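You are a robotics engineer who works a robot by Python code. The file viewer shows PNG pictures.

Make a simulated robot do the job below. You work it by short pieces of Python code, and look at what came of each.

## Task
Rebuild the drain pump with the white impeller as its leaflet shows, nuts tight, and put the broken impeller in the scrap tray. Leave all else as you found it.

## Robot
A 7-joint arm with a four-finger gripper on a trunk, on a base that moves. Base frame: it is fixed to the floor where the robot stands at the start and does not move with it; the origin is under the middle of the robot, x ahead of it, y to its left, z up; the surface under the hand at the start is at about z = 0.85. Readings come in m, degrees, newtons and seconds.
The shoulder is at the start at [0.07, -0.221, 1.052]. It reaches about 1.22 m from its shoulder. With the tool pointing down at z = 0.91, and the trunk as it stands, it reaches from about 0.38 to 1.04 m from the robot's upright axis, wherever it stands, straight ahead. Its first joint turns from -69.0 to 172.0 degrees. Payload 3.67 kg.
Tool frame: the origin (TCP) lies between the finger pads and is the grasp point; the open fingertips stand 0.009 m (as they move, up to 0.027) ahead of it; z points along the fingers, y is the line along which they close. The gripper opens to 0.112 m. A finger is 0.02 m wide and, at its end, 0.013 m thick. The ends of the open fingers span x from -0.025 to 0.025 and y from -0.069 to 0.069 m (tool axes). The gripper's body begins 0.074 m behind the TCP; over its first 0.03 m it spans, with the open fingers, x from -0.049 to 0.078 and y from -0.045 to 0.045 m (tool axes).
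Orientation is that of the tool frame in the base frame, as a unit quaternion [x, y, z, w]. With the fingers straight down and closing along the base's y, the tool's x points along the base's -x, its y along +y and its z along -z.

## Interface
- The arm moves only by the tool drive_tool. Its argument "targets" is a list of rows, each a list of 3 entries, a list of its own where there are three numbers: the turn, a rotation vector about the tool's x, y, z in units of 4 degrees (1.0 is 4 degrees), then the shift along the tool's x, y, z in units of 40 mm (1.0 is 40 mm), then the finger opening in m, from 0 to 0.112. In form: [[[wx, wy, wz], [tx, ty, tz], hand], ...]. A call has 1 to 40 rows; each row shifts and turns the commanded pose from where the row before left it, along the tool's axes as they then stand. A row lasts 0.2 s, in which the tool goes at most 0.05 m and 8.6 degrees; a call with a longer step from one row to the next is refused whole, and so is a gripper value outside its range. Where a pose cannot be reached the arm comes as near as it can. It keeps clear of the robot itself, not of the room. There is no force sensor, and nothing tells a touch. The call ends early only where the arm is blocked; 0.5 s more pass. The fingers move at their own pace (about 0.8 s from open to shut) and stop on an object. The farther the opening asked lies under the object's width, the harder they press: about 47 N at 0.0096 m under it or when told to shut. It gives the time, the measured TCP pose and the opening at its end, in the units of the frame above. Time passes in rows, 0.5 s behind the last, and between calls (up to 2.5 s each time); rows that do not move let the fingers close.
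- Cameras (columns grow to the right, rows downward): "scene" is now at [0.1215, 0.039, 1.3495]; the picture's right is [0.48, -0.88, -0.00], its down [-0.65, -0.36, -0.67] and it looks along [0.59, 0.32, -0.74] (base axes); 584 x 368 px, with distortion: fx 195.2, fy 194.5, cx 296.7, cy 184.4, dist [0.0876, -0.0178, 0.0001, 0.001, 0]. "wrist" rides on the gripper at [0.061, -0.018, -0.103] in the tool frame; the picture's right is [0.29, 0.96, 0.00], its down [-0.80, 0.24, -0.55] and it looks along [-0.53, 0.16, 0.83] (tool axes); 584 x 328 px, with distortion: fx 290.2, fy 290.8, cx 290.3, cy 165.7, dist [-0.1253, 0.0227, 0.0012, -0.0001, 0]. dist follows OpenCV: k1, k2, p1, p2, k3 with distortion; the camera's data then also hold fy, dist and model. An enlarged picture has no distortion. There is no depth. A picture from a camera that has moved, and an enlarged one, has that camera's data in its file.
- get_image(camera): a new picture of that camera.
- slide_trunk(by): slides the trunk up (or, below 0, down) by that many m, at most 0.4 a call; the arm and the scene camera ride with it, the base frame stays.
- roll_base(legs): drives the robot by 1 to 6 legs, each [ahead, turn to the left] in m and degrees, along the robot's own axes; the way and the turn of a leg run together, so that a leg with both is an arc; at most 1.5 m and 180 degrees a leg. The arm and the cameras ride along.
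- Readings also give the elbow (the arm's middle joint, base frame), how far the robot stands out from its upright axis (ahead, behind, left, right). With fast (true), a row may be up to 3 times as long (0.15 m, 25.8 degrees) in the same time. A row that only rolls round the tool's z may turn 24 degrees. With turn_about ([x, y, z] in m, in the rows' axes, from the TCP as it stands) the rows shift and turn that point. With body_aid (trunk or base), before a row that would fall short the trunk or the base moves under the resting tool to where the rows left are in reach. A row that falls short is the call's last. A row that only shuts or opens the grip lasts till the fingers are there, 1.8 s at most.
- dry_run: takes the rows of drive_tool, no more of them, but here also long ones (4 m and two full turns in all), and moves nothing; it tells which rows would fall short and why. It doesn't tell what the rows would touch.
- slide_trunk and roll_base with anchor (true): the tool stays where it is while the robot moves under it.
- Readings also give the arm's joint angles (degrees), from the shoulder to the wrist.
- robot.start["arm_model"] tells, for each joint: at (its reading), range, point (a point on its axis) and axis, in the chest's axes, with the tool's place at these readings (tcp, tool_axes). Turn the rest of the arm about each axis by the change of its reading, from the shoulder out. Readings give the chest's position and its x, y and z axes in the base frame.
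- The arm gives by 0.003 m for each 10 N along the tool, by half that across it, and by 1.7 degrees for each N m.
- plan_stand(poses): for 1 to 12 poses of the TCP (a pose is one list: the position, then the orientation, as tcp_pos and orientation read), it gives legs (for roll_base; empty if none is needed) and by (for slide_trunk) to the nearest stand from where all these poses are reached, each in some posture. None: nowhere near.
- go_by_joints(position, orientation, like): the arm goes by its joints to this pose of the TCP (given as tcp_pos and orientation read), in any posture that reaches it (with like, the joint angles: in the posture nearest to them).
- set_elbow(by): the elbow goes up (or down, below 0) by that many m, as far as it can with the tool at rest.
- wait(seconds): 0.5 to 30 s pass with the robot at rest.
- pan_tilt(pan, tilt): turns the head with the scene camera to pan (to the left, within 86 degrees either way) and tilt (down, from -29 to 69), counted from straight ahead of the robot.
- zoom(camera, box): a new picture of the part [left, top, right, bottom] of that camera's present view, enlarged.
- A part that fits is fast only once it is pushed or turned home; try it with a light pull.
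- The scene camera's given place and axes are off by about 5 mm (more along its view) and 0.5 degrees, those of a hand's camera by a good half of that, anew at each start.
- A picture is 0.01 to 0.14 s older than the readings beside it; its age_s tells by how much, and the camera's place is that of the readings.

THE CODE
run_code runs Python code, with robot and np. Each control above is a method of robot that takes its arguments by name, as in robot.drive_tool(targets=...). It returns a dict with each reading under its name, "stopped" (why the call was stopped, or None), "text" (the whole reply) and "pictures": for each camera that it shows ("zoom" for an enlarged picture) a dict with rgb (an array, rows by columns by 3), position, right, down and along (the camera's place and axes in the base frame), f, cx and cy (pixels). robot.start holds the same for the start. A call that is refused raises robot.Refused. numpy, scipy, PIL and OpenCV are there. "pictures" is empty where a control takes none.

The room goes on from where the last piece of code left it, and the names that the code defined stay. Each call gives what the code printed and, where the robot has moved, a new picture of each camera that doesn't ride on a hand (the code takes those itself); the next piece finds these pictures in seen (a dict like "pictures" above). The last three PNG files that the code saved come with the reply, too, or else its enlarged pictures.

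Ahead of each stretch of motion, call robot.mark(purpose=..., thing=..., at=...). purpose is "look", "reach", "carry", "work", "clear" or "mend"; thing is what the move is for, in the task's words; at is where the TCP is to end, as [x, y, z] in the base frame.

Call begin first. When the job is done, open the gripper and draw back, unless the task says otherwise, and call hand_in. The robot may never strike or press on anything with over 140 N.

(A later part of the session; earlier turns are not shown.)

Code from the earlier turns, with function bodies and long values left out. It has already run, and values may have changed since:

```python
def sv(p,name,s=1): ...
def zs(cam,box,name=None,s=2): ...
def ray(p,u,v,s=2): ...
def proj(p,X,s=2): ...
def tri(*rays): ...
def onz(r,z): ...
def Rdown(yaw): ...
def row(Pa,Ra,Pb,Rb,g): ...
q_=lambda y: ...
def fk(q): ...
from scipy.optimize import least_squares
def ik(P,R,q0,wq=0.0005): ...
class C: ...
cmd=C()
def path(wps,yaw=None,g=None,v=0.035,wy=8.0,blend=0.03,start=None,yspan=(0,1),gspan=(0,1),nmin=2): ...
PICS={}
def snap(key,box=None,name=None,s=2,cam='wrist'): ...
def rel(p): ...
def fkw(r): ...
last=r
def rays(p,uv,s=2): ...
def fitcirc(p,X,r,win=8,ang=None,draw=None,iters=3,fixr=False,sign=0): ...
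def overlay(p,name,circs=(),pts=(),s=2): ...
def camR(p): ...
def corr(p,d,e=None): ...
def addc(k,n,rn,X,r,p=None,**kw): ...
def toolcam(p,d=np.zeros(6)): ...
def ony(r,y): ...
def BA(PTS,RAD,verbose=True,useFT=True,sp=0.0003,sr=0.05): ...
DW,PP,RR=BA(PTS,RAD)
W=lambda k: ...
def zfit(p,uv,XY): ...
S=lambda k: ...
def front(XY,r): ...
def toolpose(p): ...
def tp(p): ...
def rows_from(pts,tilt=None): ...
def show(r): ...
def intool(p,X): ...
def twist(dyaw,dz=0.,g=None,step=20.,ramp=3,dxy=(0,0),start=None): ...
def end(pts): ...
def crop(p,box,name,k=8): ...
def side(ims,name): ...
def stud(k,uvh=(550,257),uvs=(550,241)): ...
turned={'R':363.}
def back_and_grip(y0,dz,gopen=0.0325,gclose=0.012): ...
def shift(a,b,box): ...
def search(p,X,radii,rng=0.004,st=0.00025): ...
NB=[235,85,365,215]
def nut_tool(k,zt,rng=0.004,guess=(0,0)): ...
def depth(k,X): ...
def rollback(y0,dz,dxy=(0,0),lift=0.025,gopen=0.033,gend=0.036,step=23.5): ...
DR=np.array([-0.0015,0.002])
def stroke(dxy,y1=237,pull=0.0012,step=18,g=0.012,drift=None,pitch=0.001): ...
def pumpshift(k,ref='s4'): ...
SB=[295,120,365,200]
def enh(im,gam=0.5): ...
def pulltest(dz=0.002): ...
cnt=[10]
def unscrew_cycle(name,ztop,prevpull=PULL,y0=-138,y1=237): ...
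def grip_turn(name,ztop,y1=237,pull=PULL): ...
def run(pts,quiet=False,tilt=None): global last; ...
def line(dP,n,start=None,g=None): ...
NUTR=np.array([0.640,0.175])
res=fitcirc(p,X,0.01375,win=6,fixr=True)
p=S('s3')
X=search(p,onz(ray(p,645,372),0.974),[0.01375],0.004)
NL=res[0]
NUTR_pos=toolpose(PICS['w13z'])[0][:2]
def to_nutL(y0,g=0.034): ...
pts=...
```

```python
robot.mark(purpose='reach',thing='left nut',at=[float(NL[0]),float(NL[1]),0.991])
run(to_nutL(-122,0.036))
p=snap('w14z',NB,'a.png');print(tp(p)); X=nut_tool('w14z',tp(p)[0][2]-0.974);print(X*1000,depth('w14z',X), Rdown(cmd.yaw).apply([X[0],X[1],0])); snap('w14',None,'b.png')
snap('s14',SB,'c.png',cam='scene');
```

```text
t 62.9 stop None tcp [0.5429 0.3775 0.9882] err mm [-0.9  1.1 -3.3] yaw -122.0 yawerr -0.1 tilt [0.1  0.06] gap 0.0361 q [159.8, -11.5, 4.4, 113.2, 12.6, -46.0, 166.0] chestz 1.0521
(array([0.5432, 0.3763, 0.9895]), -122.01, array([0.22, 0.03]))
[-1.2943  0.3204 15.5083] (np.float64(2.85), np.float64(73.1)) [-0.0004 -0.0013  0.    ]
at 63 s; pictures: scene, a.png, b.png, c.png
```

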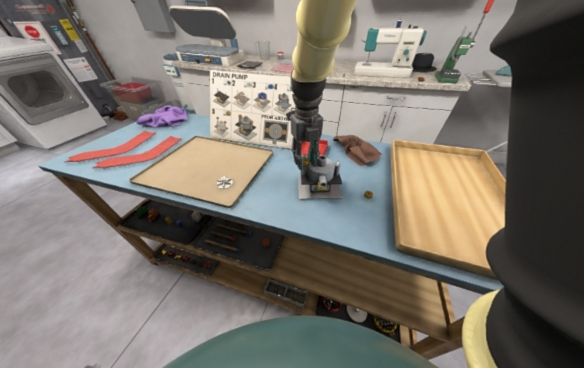

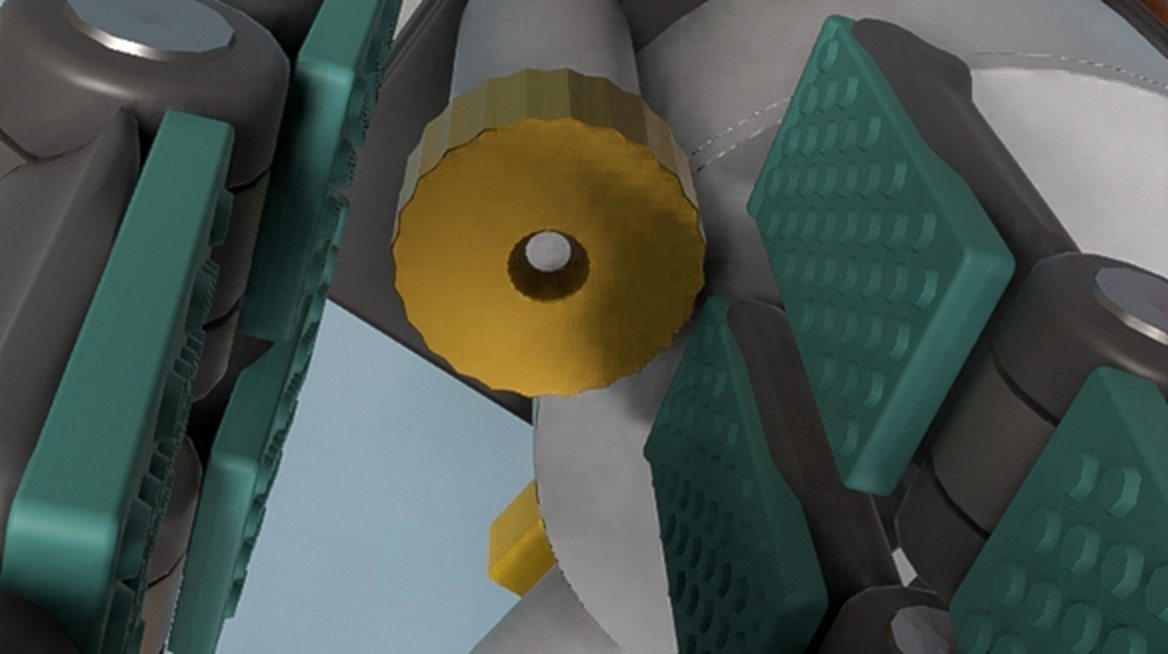

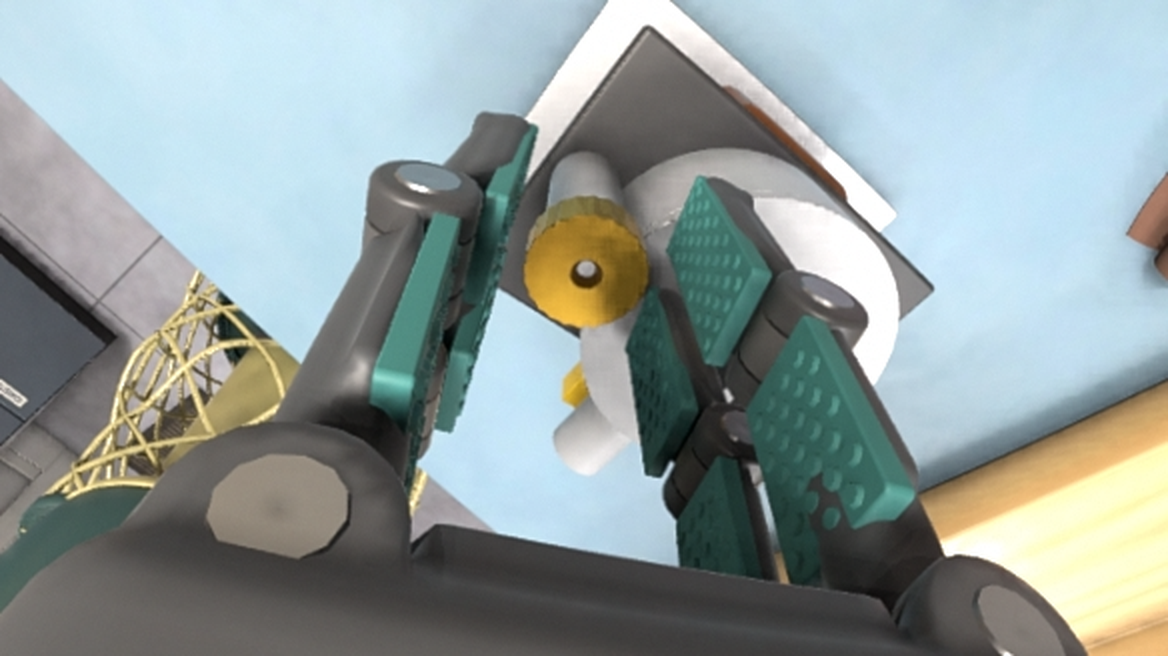

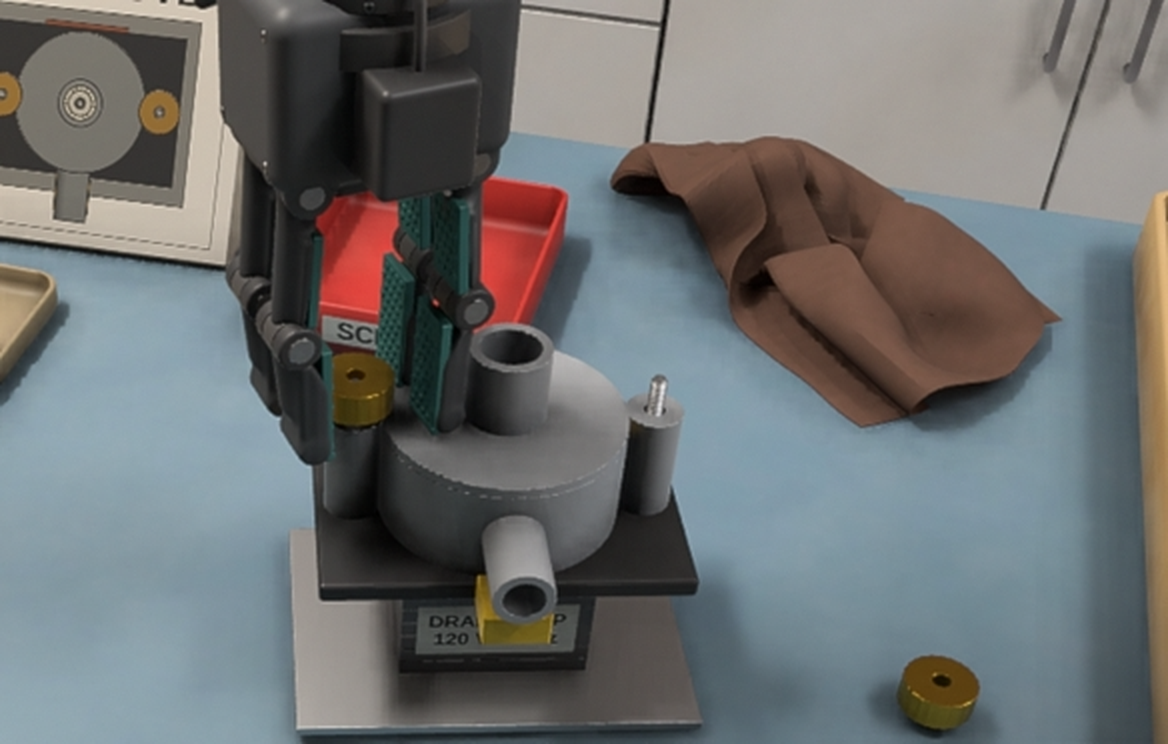

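```python
snap('s14n',[358,185,380,205],'b.png',cam='scene'); snap('s14s',[326,154,348,174],'c.png',cam='scene')
cmd.P[2]-=0.002
robot.mark(purpose='work',thing='left nut (unscrew)',at=[float(NL[0]),float(NL[1]),0.994])
turned['L']=0.
d=Rdown(cmd.yaw).apply([X[0]+0.0005,X[1]-0.0002,0])
pts=[(cmd.P+[d[0],d[1],0.0015],cmd.yaw,cmd.g)]; pts+=[(pts[0][0],cmd.yaw,0.012)]
pts+=twist(402,0.0011,step=18,ramp=3,start=end(pts),dxy=DR)
run(pts); turned['L']+=402
p=snap('w15z',NB,'a.png');print(tp(p)); X=nut_tool('w15z',0.0157);print(turned,X*1000,depth('w15z',X))
snap('s15',SB,None,cam='scene');print(pumpshift('s15','s14'))
```

```text
t 68.8 stop None tcp [0.5427 0.377  0.991 ] err mm [ 0.7 -0.6 -1.1] yaw 280.0 yawerr 0.23 tilt [0. 0.] gap 0.0256 q [121.7, 41.0, 69.8, 113.2, -67.7, -82.6, -169.2] chestz 1.053
(array([0.543 , 0.3773, 0.9913]), -79.85, array([0.04, 0.12]))
{'R': 1483.0, 'L': 402.0} [-0.3642  0.332  15.7   ] (np.float64(3.8), np.float64(52.5))
('pump px', array([0.2, 0.8]), array([ 0.9, -0.4]))
at 69 s; pictures: scene, b.png, c.png, a.png
```

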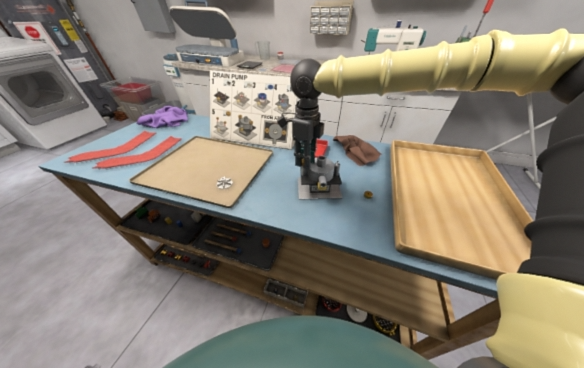

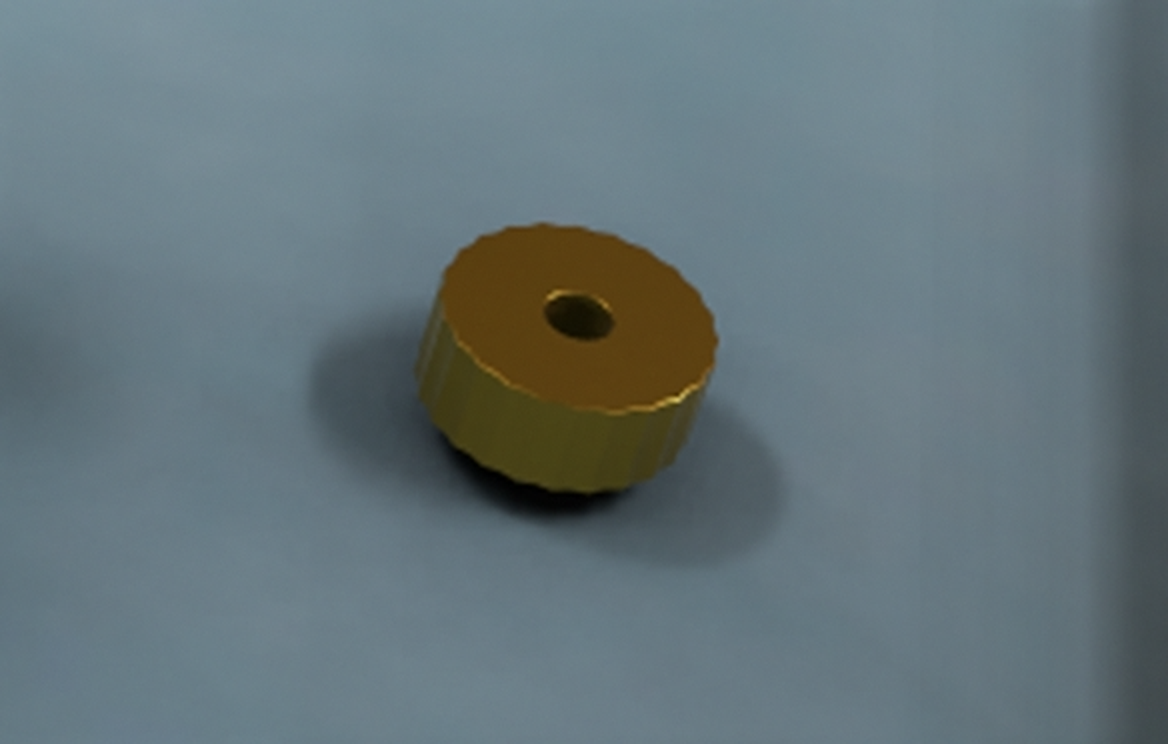

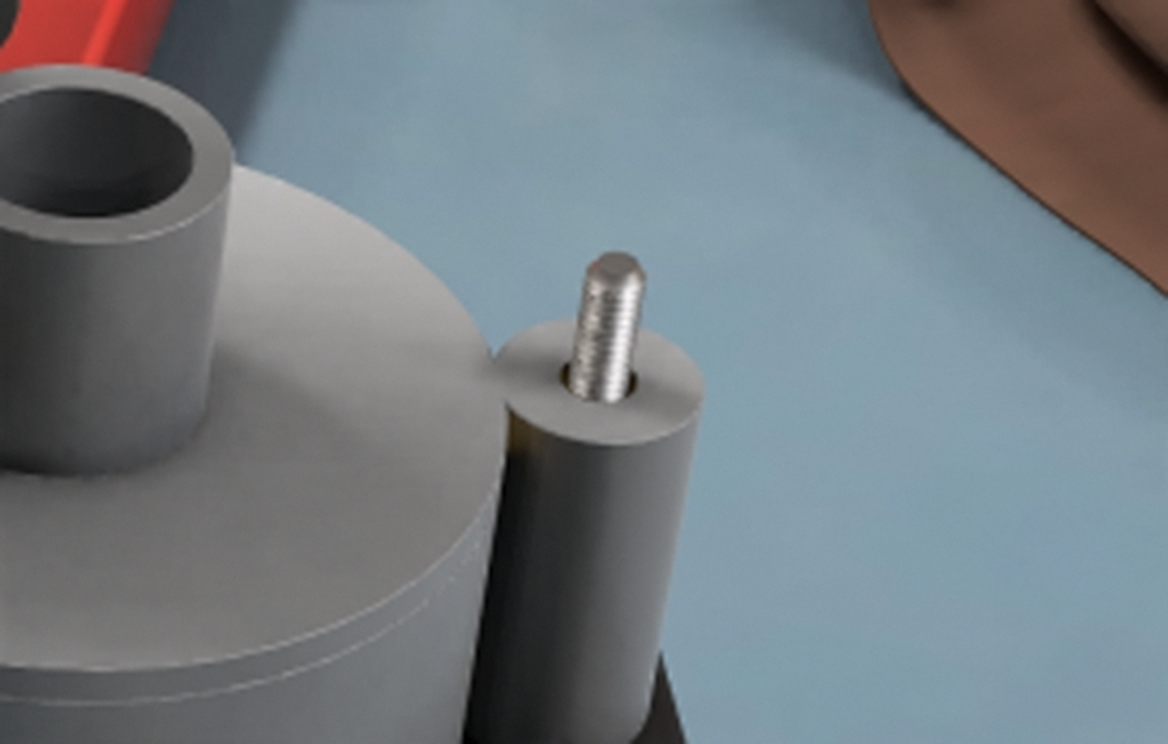

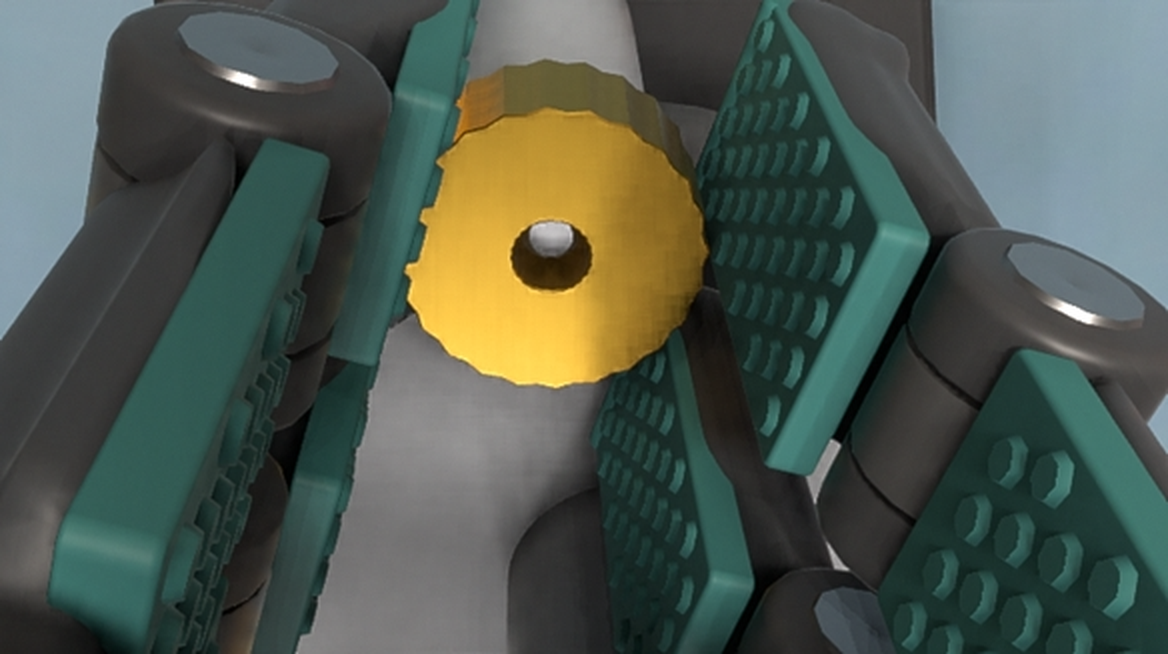

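```python
def grip_turn(name,ztop,y1=237,pull=0.):
    cnt[0]+=1;k='w%dz'%cnt[0]
    p=snap(k,NB); zt=(tp(p)[0][2]+last['tcp_pos'][2])/2-ztop; X=nut_tool(k,zt); d=Rdown(cmd.yaw).apply([X[0]+0.0003,X[1]-0.0002,0]); print('  nut in tool',X*1000,'depth',depth(k,X),'corr',d[:2]*1000)
    assert np.hypot(*d[:2])<0.0035
    ya=cmd.yaw; r=run(stroke(d[:2],y1=y1,pull=pull)); turned[name]+=cmd.yaw-ya
    p=snap(k+'e',NB,'a.png'); X=nut_tool(k+'e',0.0157)
    print('  turned',turned,'cam z',tp(p)[0][2],'nut',X*1000,depth(k+'e',X))
cnt[0]=20
run(rollback(-122,0.0,dxy=-DR)); grip_turn('L',0.974+turned['L']/360e3,y1=280)
run(rollback(-122,0.0,dxy=-DR)); grip_turn('L',0.974+turned['L']/360e3,y1=280,pull=0.004)
snap('s16',SB,'c.png',cam='scene');print(pumpshift('s16','s14'))
```

```text
t 74.2 stop None tcp [0.5441 0.3765 0.9899] err mm [ 0.6  0.9 -2.2] yaw -122.0 yawerr -0.0 tilt [ 0.06 -0.1 ] gap 0.0365 q [159.9, -13.1, 3.0, 113.2, 15.4, -46.7, 163.3] chestz 1.0518
  nut in tool [-0.4823 -1.1694 14.2915] depth (np.float64(3.95), np.float64(52.4)) corr [-1.2579  0.5711]
t 80.2 stop None tcp [0.5418 0.3779 0.9909] err mm [ 1.  -0.3 -2.3] yaw 280.0 yawerr -0.02 tilt [ 0.34 -0.13] gap 0.0252 q [122.3, 40.7, 69.2, 113.2, -67.6, -82.4, -168.9] chestz 1.0513
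  turned {'R': 1483.0, 'L': 804.0} cam z 0.9898910531136287 nut [-1.5317  0.489  15.7   ] (np.float64(5.05), np.float64(53.9))
t 85.9 stop None tcp [0.5428 0.3763 0.9895] err mm [ 0.5  0.1 -3.7] yaw -122.0 yawerr -0.1 tilt [0. 0.] gap 0.036 q [160.0, -14.1, 2.5, 113.3, 16.9, -46.9, 162.3] chestz 1.052
  nut in tool [-0.3021 -0.1821 13.3899] depth (np.float64(4.95), np.float64(38.6)) corr [-0.3251  0.2007]
t 91.7 stop None tcp [0.5435 0.3784 0.9908] err mm [ 2.7  0.2 -7.5] yaw 280.0 yawerr 0.3 tilt [-0.01  0.16] gap 0.0253 q [122.1, 40.7, 69.3, 113.1, -67.6, -82.2, -169.3] chestz 1.0532
  turned {'R': 1483.0, 'L': 1206.0} cam z 0.9910594489085817 nut [-2.2191  0.6681 15.7   ] (np.float64(6.3), np.float64(46.0))
('pump px', array([-3.9,  0.9]), array([-3.4,  1.7]))
at 92 s; pictures: scene, a.png, c.png
```

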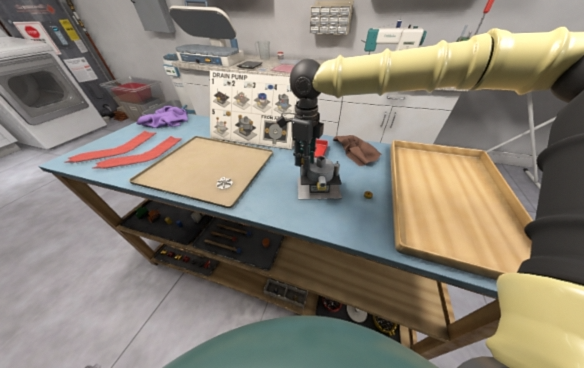

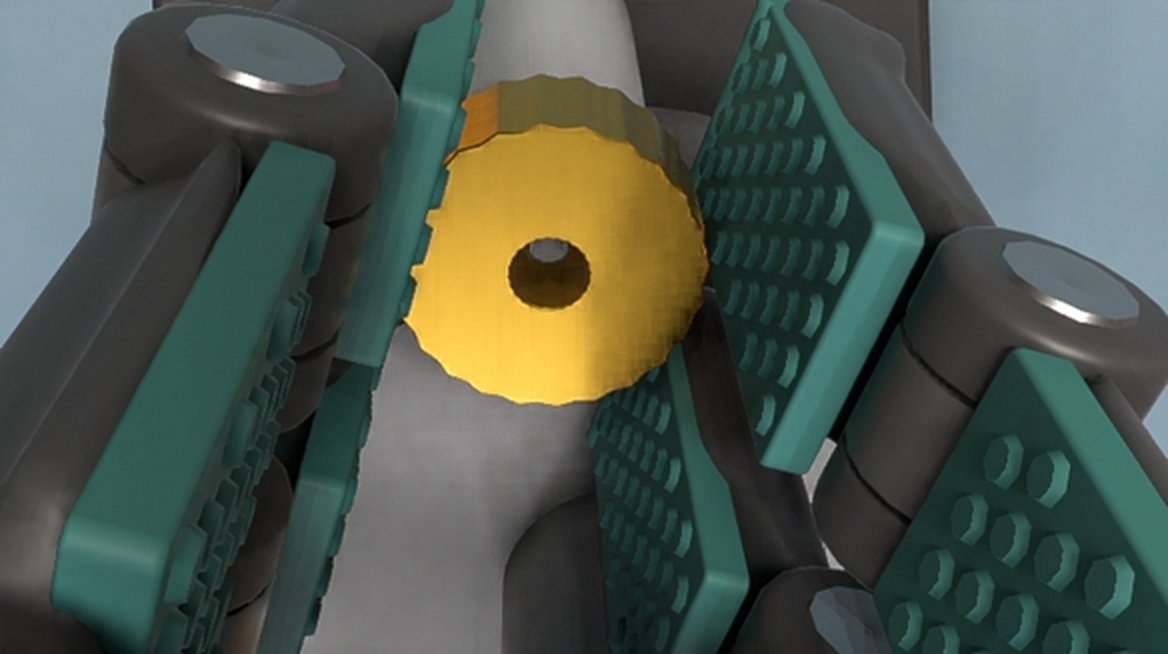

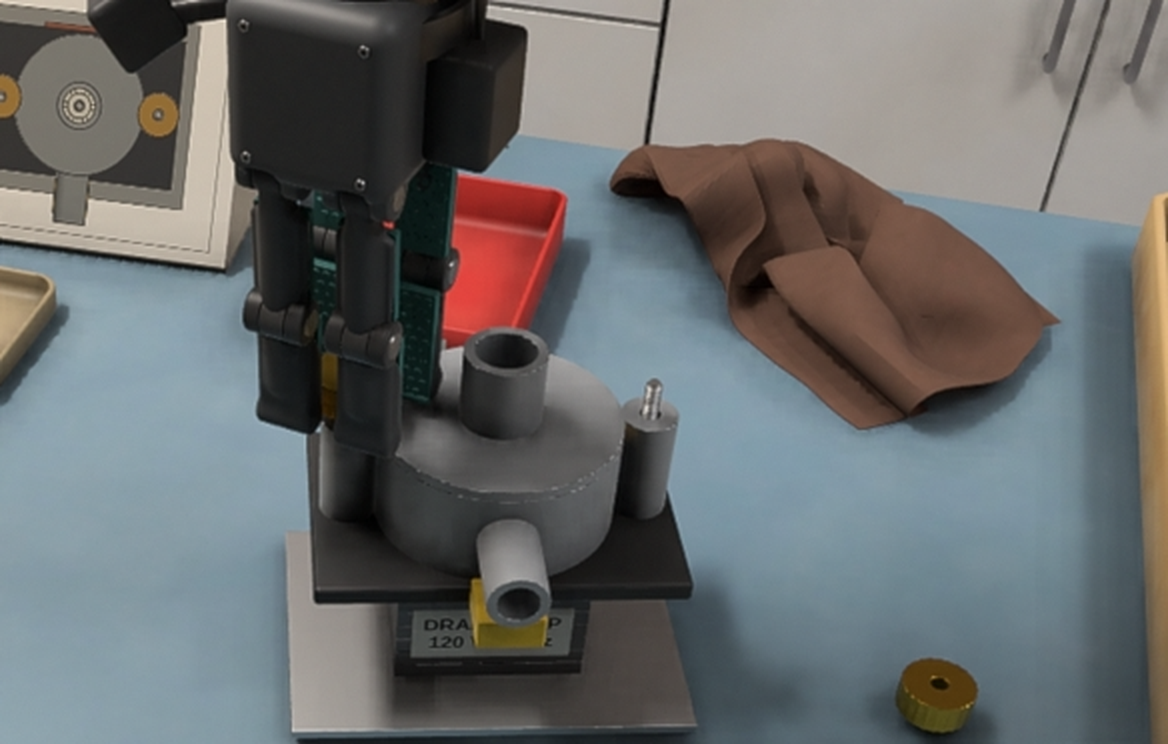

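```python
run(rollback(-122,-0.001,dxy=-DR))
cmd.P[2]=last['tcp_pos'][2]+0.0005
grip_turn('L',0.974+turned['L']/360e3,y1=237,pull=0.004)
snap('s17',SB,'c.png',cam='scene');print(pumpshift('s17','s14'))
```

```text
t 97.0 stop None tcp [0.5433 0.3766 0.9939] err mm [ 1.   0.4 -3.4] yaw -122.0 yawerr -0.1 tilt [-0.04 -0.16] gap 0.0356 q [160.2, -14.3, 2.3, 113.0, 17.0, -47.6, 162.2] chestz 1.0531
  nut in tool [ 0.2709 -0.6431 15.987 ] depth (np.float64(6.25), np.float64(38.4)) corr [-0.4125  0.931 ]
t 102.6 stop None tcp [0.5422 0.3798 0.9963] err mm [ 1.9  0.7 -3.1] yaw 237.0 yawerr 0.39 tilt [ 0.06 -0.36] gap 0.0249 q [126.9, 38.8, 63.8, 112.6, -64.2, -79.4, -128.1] chestz 1.0522
  turned {'R': 1483.0, 'L': 1565.0} cam z 0.9961501488081205 nut [-0.9845  0.2367 15.7   ] (np.float64(8.1), np.float64(11.1))
('pump px', array([-4.1,  0.1]), array([-3. , -0.3]))
at 103 s; pictures: scene, a.png, c.png
```

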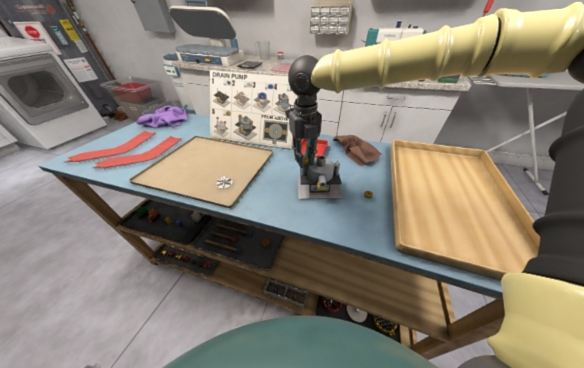

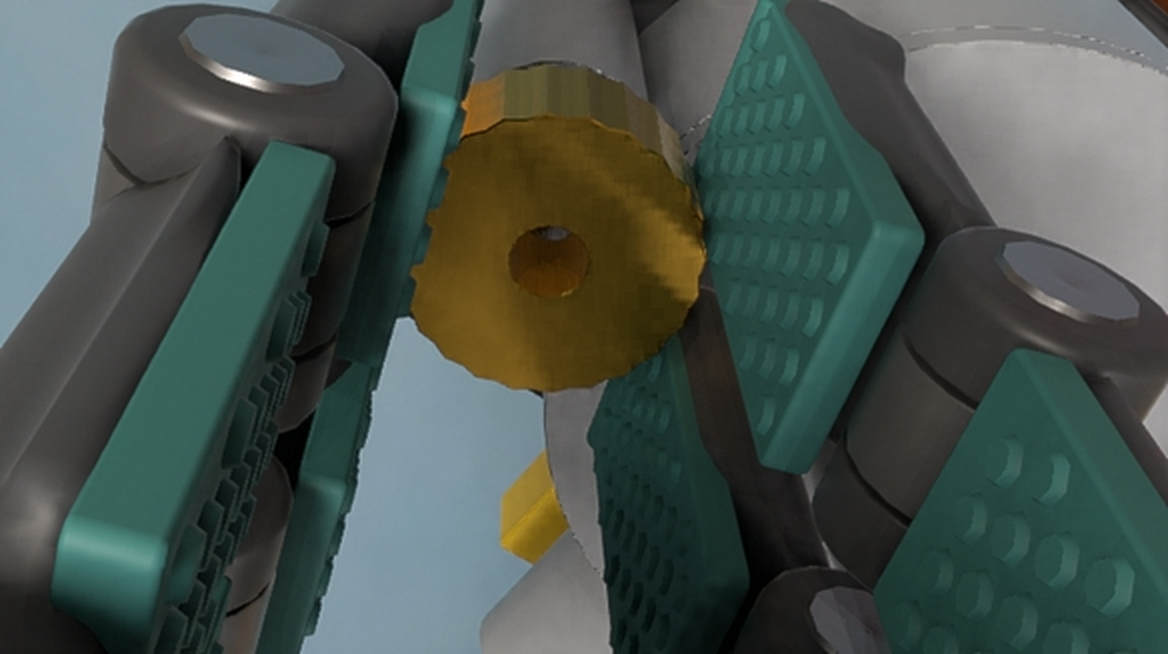

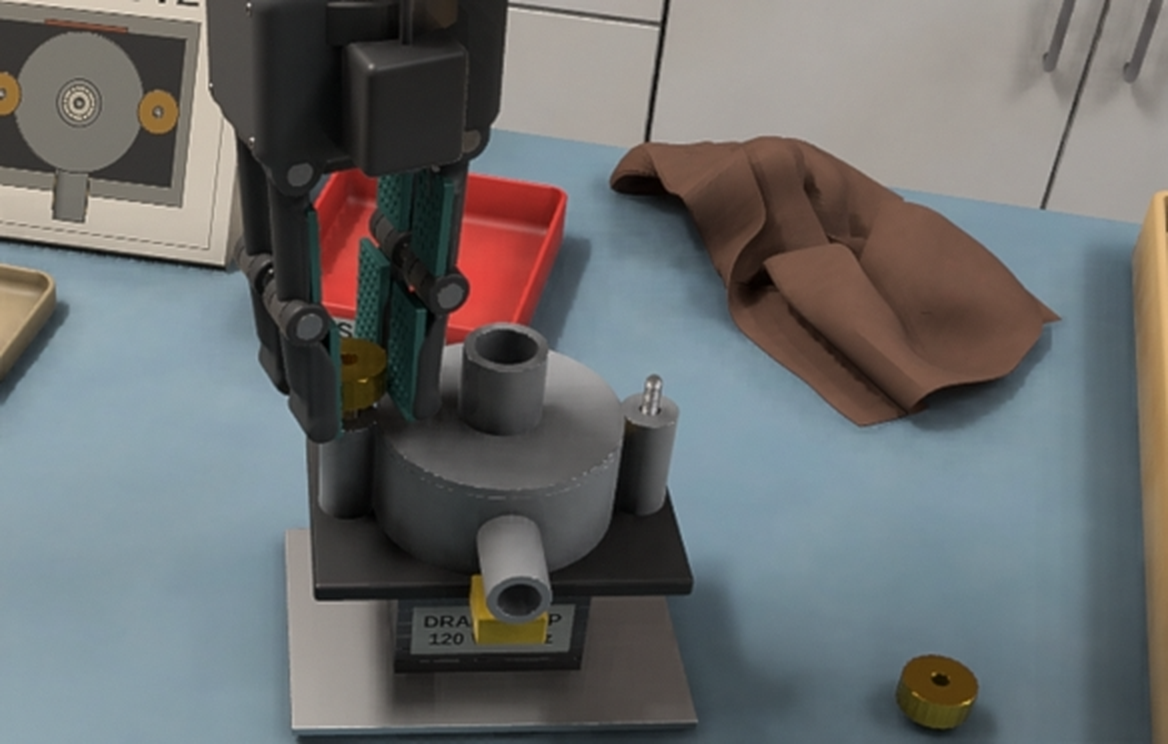

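```python
robot.mark(purpose='carry',thing='left nut (to the bench)',at=[0.57,0.15,0.879])
run([(cmd.P+[0,0,0.002],cmd.yaw+4,cmd.g),(cmd.P+[0,0,0.005],cmd.yaw+8,cmd.g)])
p=snap('w25z',NB,'a.png');print(tp(p));X=nut_tool('w25z',0.0157);print(X*1000)
snap('s18',SB,'c.png',cam='scene');print(pumpshift('s18','s14'))
```

```text
t 103.3 stop None tcp [0.5412 0.3795 1.002 ] err mm [ 0.9  0.4 -2.4] yaw 245.0 yawerr 0.19 tilt [ 0.31 -0.48] gap 0.0249 q [126.0, 39.3, 65.6, 112.5, -64.8, -80.7, -135.6] chestz 1.053
(array([0.542 , 0.3788, 1.0018]), -114.76, array([ 0.34, -0.36]))
[-0.9876  0.2063 15.7   ]
('pump px', array([-4. ,  0.6]), array([-3.3,  0.3]))
at 103 s; pictures: scene, a.png, c.png
```

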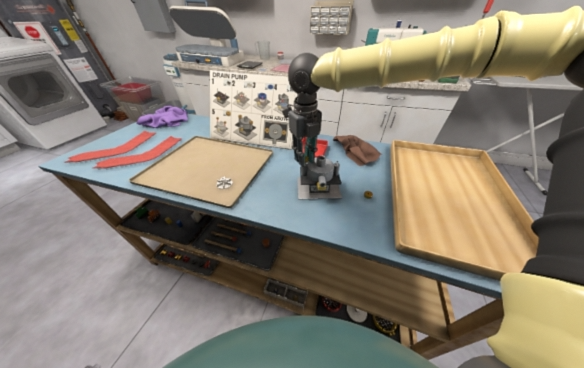

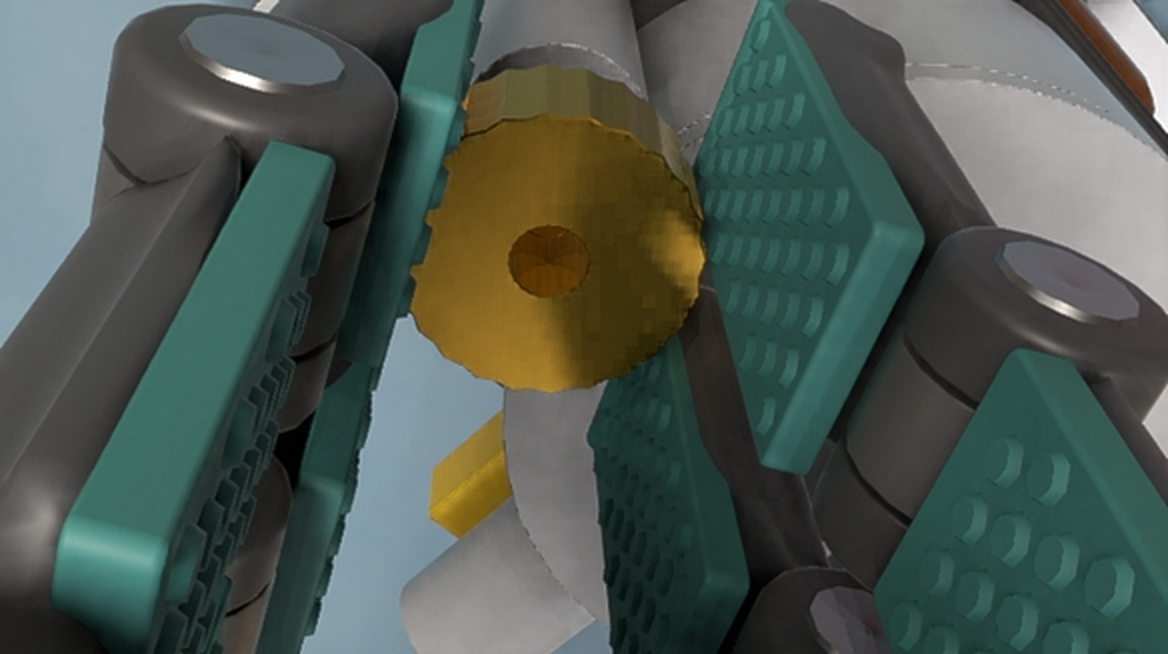

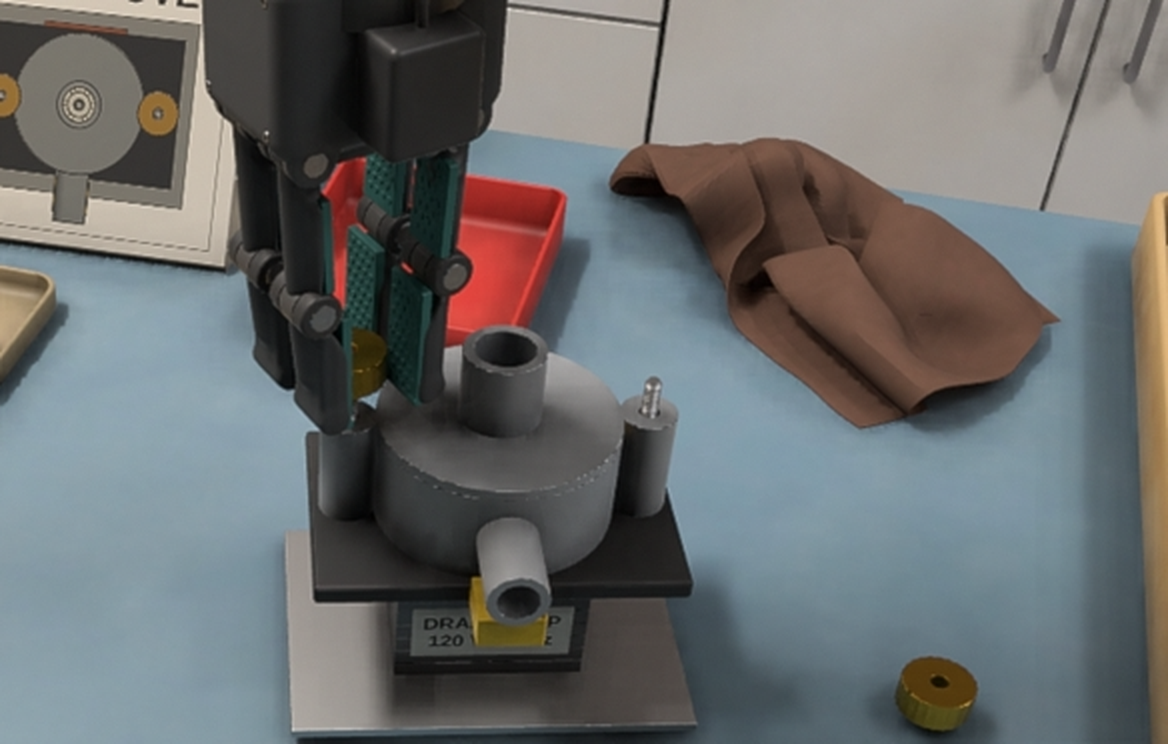

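```python
def anchor(p=None):
    p=p or snap('tmp'); P=(toolpose(p)[0]*2+np.array(last['tcp_pos']))/3; print('anchor shift mm',((P-cmd.P)*1000).round(1)); cmd.P=P
cmd.P[2]=1.0025
NUTL=np.array([0.425,0.454])
robot.mark(purpose='carry',thing='left nut (to the bench)',at=[0.425,0.454,0.879])
pts=line([0,0,0.008],1)
pts+=path([cmd.P+[0,0,0.035],[NUTL[0],NUTL[1],1.02],[NUTL[0],NUTL[1],0.890]],yaw=135,v=0.028,wy=14,blend=[0.02,0.07],start=end(pts),yspan=(0.03,0.88))
pts+=line([0,0,-0.0105],3,start=end(pts))
print(len(pts),robot.dry_run(targets=rows_from(pts))['text'])
run(pts)
p=snap('w26z',NB,'a.png');print(tp(p));X=nut_tool('w26z',0.0157);print(X*1000)
snap('s19',[255,140,345,205],'c.png',cam='scene'); snap('s19p',SB,'b.png',cam='scene');
```

```text
17 every row is in reach
t 106.9 stop None tcp [0.4249 0.455  0.8816] err mm [-0.1  1.   2.1] yaw 135.0 yawerr -0.18 tilt [ 0.21 -0.09] gap 0.0249 q [132.7, 15.3, 46.4, 114.0, -56.2, -52.5, -19.9] chestz 1.0527
(array([0.426 , 0.4535, 0.88  ]), 134.83, array([ 0.18, -0.06]))
[-0.8891  0.2934 15.7   ]
at 107 s; pictures: scene, a.png, c.png, b.png
```

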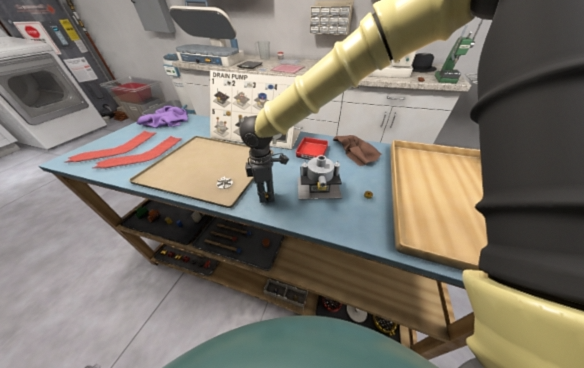

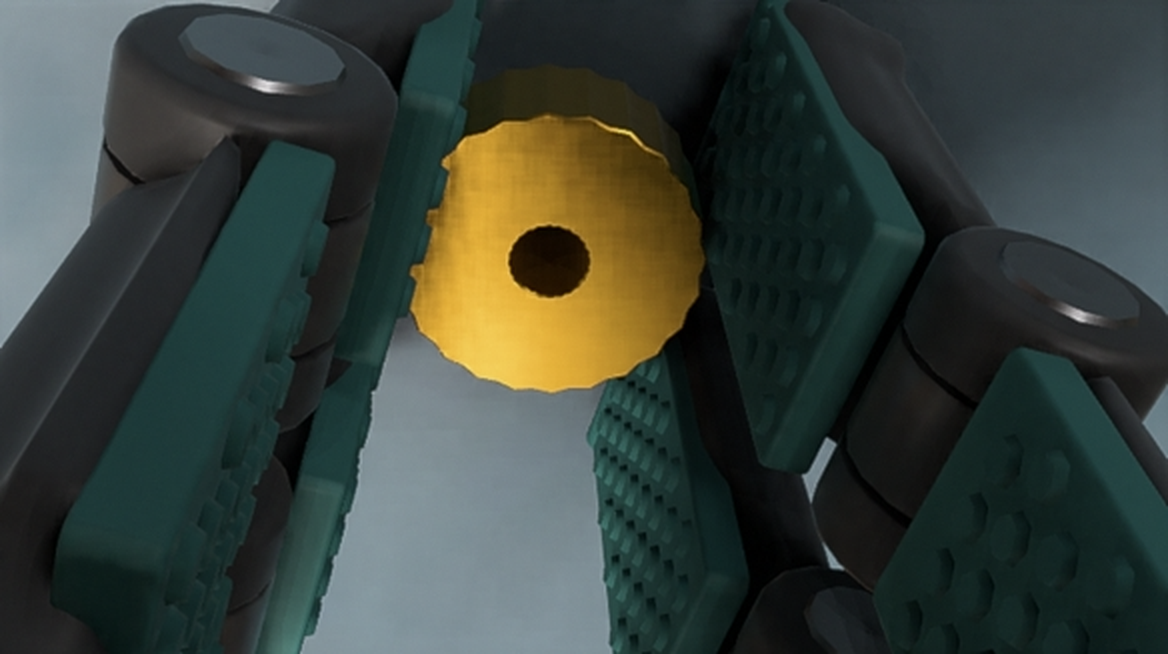

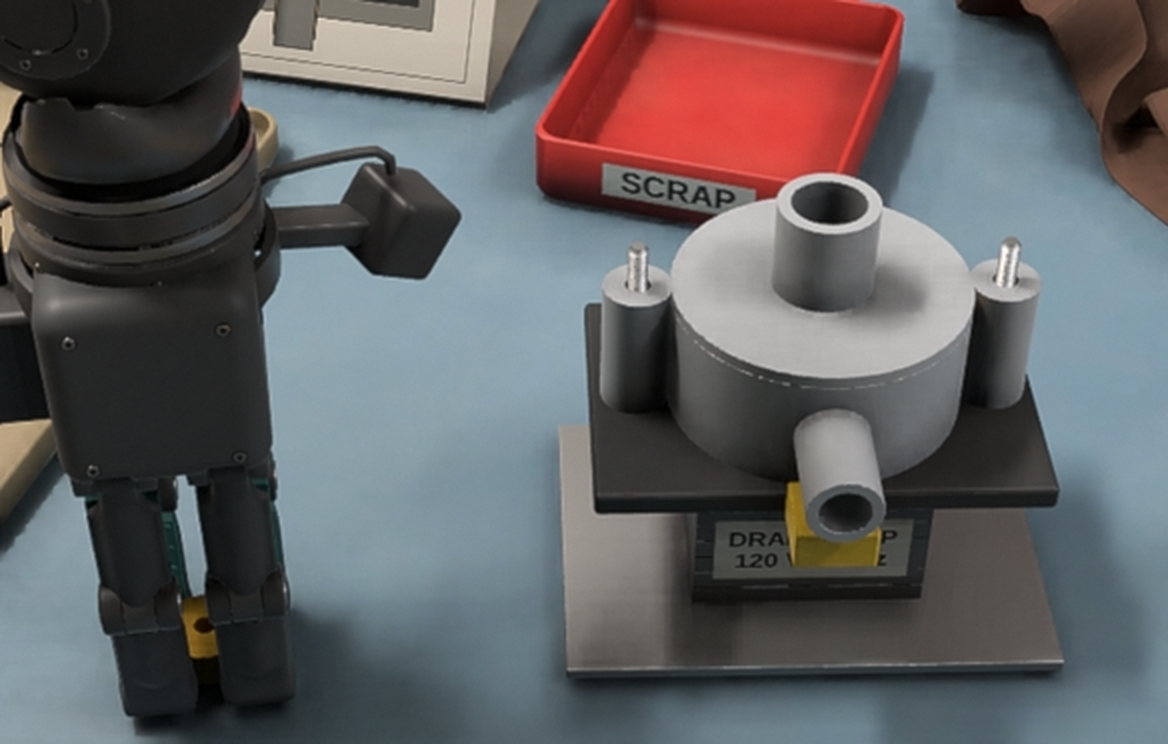

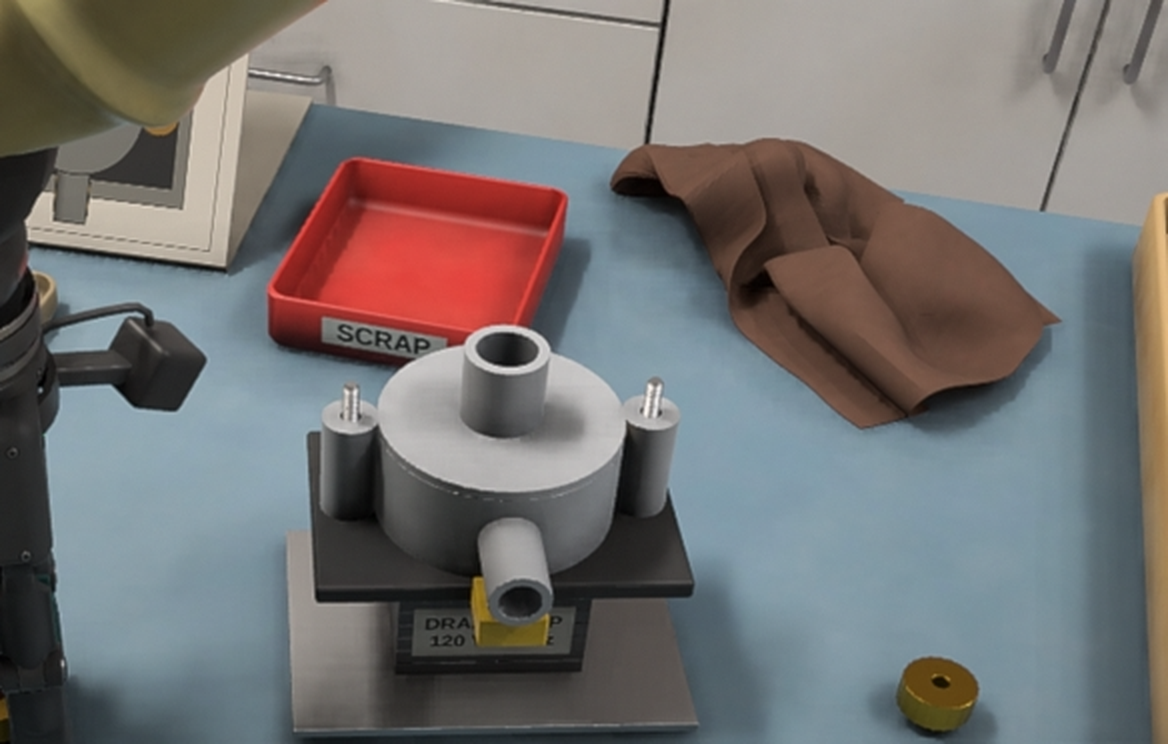

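```python
NUTL_pos=toolpose(PICS['w26z'])[0][:2]
def inlet_s(k,uv):
    p=S(k); X=search(p,onz(ray(p,*uv),0.985),[0.015,0.011],0.003); return fitcirc(p,X,0.011,win=5,fixr=True)[0]
print(inlet_s('s3',(494,346)),PP['inlet']); IN=inlet_s('s19p',(507,348)); print(IN)
p=S('s19p'); a=onz(ray(p,352,386),0.9711);b=onz(ray(p,655,381),0.9711); print(a,b,np.linalg.norm(a-b),np.degrees(np.arctan2(*(a-b)[1::-1])))
robot.mark(purpose='reach',thing='pump housing',at=[float(IN[0]),float(IN[1]),0.988])
pts=[(cmd.P+[0,0,0.001],cmd.yaw,0.038),(cmd.P+[0,0,0.003],cmd.yaw,0.038)]
pts+=path([[NUTL[0],NUTL[1],1.03],[IN[0],IN[1],1.05],[IN[0],IN[1],0.989]],yaw=38,g=0.046,v=0.03,wy=12,blend=[0.08,0.035],start=end(pts),yspan=(0.1,0.85))
print(len(pts),robot.dry_run(targets=rows_from(pts))['text'])
run(pts)
p=snap('h0',None,'a.png');print(tp(p)); snap('h0z',NB,'b.png')
def circ_tool(k,X,radii,rfit,rng=0.004,ang=None,win=5):
    p=toolcam(PICS[k],DW); X=search(p,X,radii,rng); return fitcirc(p,X,rfit,win=win,ang=ang)
print(circ_tool('h0z',[0,0,tp(p)[0][2]-0.985],[0.011,0.015],0.011))
```

```text
[0.5743 0.3388 0.985 ] [0.5743 0.3389 0.985 ]
[0.5761 0.3346 0.985 ]
[0.5418 0.3763 0.9711] [0.6083 0.2914 0.9711] 0.10776627810443157 128.09128711868823
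17 every row is in reach
t 111.0 stop None tcp [0.5769 0.3341 0.9887] err mm [ 0.8 -0.5 -0.3] yaw 38.0 yawerr -0.08 tilt [ 0.22 -0.29] gap 0.0453 q [154.4, 19.3, 22.0, 115.0, -34.3, -51.9, 42.8] chestz 1.0522
(array([0.5759, 0.3337, 0.9888]), 37.94, array([ 0.21, -0.23]))
(array([-0.0012,  0.0018,  0.0038]), np.float64(0.011291354321607334), 0.25, 120, array([565.0004, 335.9506]))
at 111 s; pictures: scene, a.png, b.png
```

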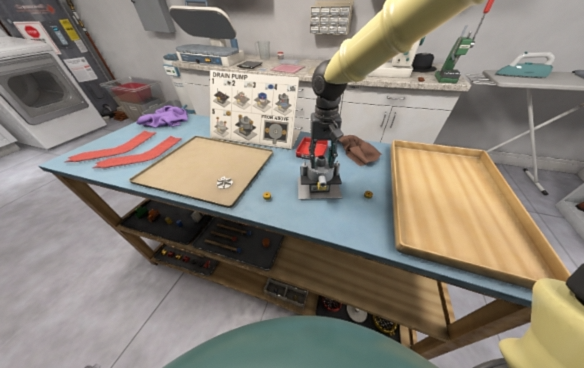

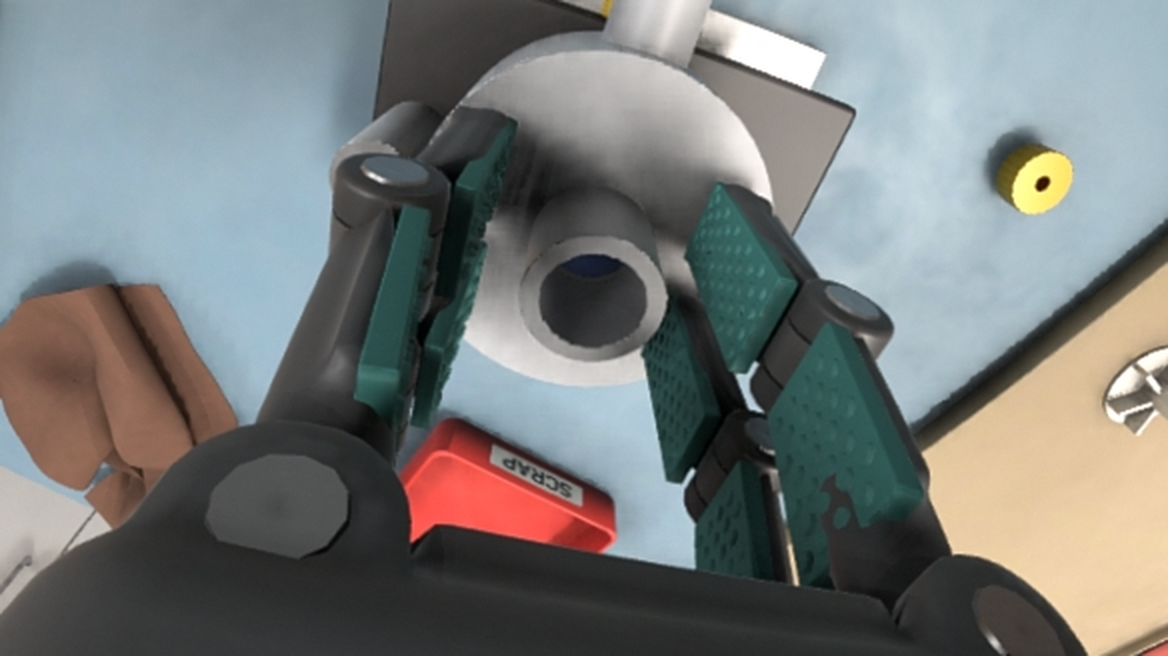

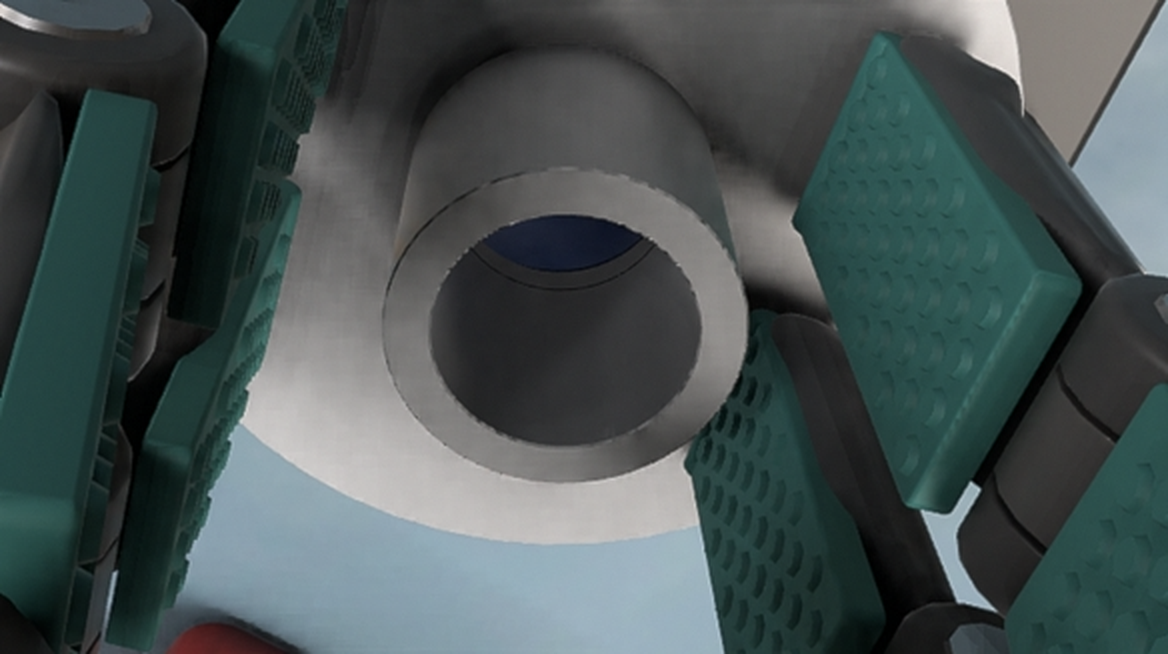

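```python
def multi(items,X0,tool=True,win=5,verbose=True):
    """items: (key, radius, dz (along +z of the frame), angle ranges); coaxial circles -> centre x,y,z"""
    X=np.array(X0,float); cams={k:(toolcam(PICS[k],DW) if tool else W(k)) for k,*_ in items}
    for it in range(3):
        ED=[]
        for k,r,dz,ang in items:
            dr=[]; fitcirc(cams[k],X+[0,0,dz],r,win=win*(1 if it==0 else 0.7),ang=ang,draw=dr,iters=1); ED.append(rays(cams[k],dr[0][2],1))
        def f(x):
            out=[]
            for (k,r,dz,ang),D in zip(items,ED):
                o=cams[k]['position']; Q=o+D*((x[2]+dz-o[2])/D[:,2])[:,None]; out.append((np.hypot(Q[:,0]-x[0],Q[:,1]-x[1])-r)/(np.linalg.norm(x-o)/cams[k]['f']))
            return out
        s=least_squares(lambda x:np.concatenate(f(x)),X,loss='cauchy',f_scale=0.5,x_scale=1e-3); X=s.x
    if verbose: print('  fit mm',(X*1000).round(2),'res px',[round(float(np.median(o)),2) for o in f(X)])
    return X
Xi=multi([('h0z',0.01106,0,None),('h0z',0.01494,0,None)],[-0.0005,0.0015,0.0025])
Xi=multi([('h0z',0.01106,0,None),('h0z',0.01494,0,None),('h0',0.0446,0.0272,[(-40,40),(165,200)])],[-0.0005,0.0015,0.0025])
Xj=multi([('w3z',0.01106,0,None),('w3z',0.01494,0,None)],PP['inlet'],tool=False)
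Xj=multi([('w4',0.01106,0,None),('w4',0.01494,0,None)],PP['inlet'],tool=False)
Xj=multi([('h0z',0.01106,0,None),('h0z',0.01494,0,None)],IN,tool=False)
```

```text
fit mm [0.12 1.24 1.42] res px [-0.22, 0.16]
  fit mm [0.04 1.27 1.54] res px [-0.14, 0.21, -0.52]
  fit mm [573.95 339.14 985.26] res px [-0.04, 0.03]
  fit mm [574.18 338.81 986.11] res px [-0.07, 0.13]
  fit mm [575.12 334.65 987.29] res px [-0.23, 0.12]
at 111 s; pictures: none, as the robot has not moved
```

```python
d=Rdown(cmd.yaw).apply([Xi[0]+0.0002,Xi[1]-0.00025,0])
P=cmd.P+[d[0],d[1],0.0012]
run([(P,cmd.yaw,0.04),(P,cmd.yaw,0.015)])
p=snap('h1',None,'a.png');print(tp(p)); snap('h1z',NB); snap('h1t',[170,0,450,160])
Xi1=multi([('h1z',0.01106,0,None),('h1z',0.01494,0,[(-50,50),(140,220)])],[0,0.0002,0.0028])
H1=cmd.P.copy()
robot.mark(purpose='carry',thing='pump housing (off the studs, to the bench)',at=[0.537,0.16,0.925])
run(path([cmd.P+[0,0,0.066]],v=0.011))
p=snap('h2',None,'b.png');print(tp(p)); snap('h2z',NB); snap('h2t',[170,0,450,160])
Xi2=multi([('h2z',0.01106,0,None),('h2z',0.01494,0,[(-50,50),(140,220)])],[0,0.0002,0.0028])
snap('sh2',SB,'c.png',cam='scene');print(pumpshift('sh2','s19p'))
```

```text
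t 111.7 stop None tcp [0.5762 0.3357 0.9892] err mm [ 0.9  0.4 -1. ] yaw 38.0 yawerr -0.08 tilt [ 0.07 -0.22] gap 0.0268 q [154.4, 19.3, 22.2, 114.8, -34.1, -52.1, 42.7] chestz 1.0522
(array([0.5759, 0.3353, 0.9901]), 37.91, array([-0.02, -0.09]))
  fit mm [0.06 0.08 3.32] res px [0.09, -0.2]
t 113.8 stop None tcp [0.5761 0.336  1.0561] err mm [ 0.8  0.7 -0.1] yaw 38.0 yawerr -0.08 tilt [ 0.22 -0.29] gap 0.0268 q [158.4, 20.4, 24.1, 111.8, -31.5, -59.4, 41.1] chestz 1.0524
(array([0.5756, 0.3362, 1.0555]), 37.91, array([ 0.14, -0.27]))
  fit mm [0.06 0.07 3.38] res px [-0.02, 0.02]
('pump px', array([-0.2, 10.6]), array([-0. , -0.1]))
at 114 s; pictures: scene, a.png, b.png, c.png
```

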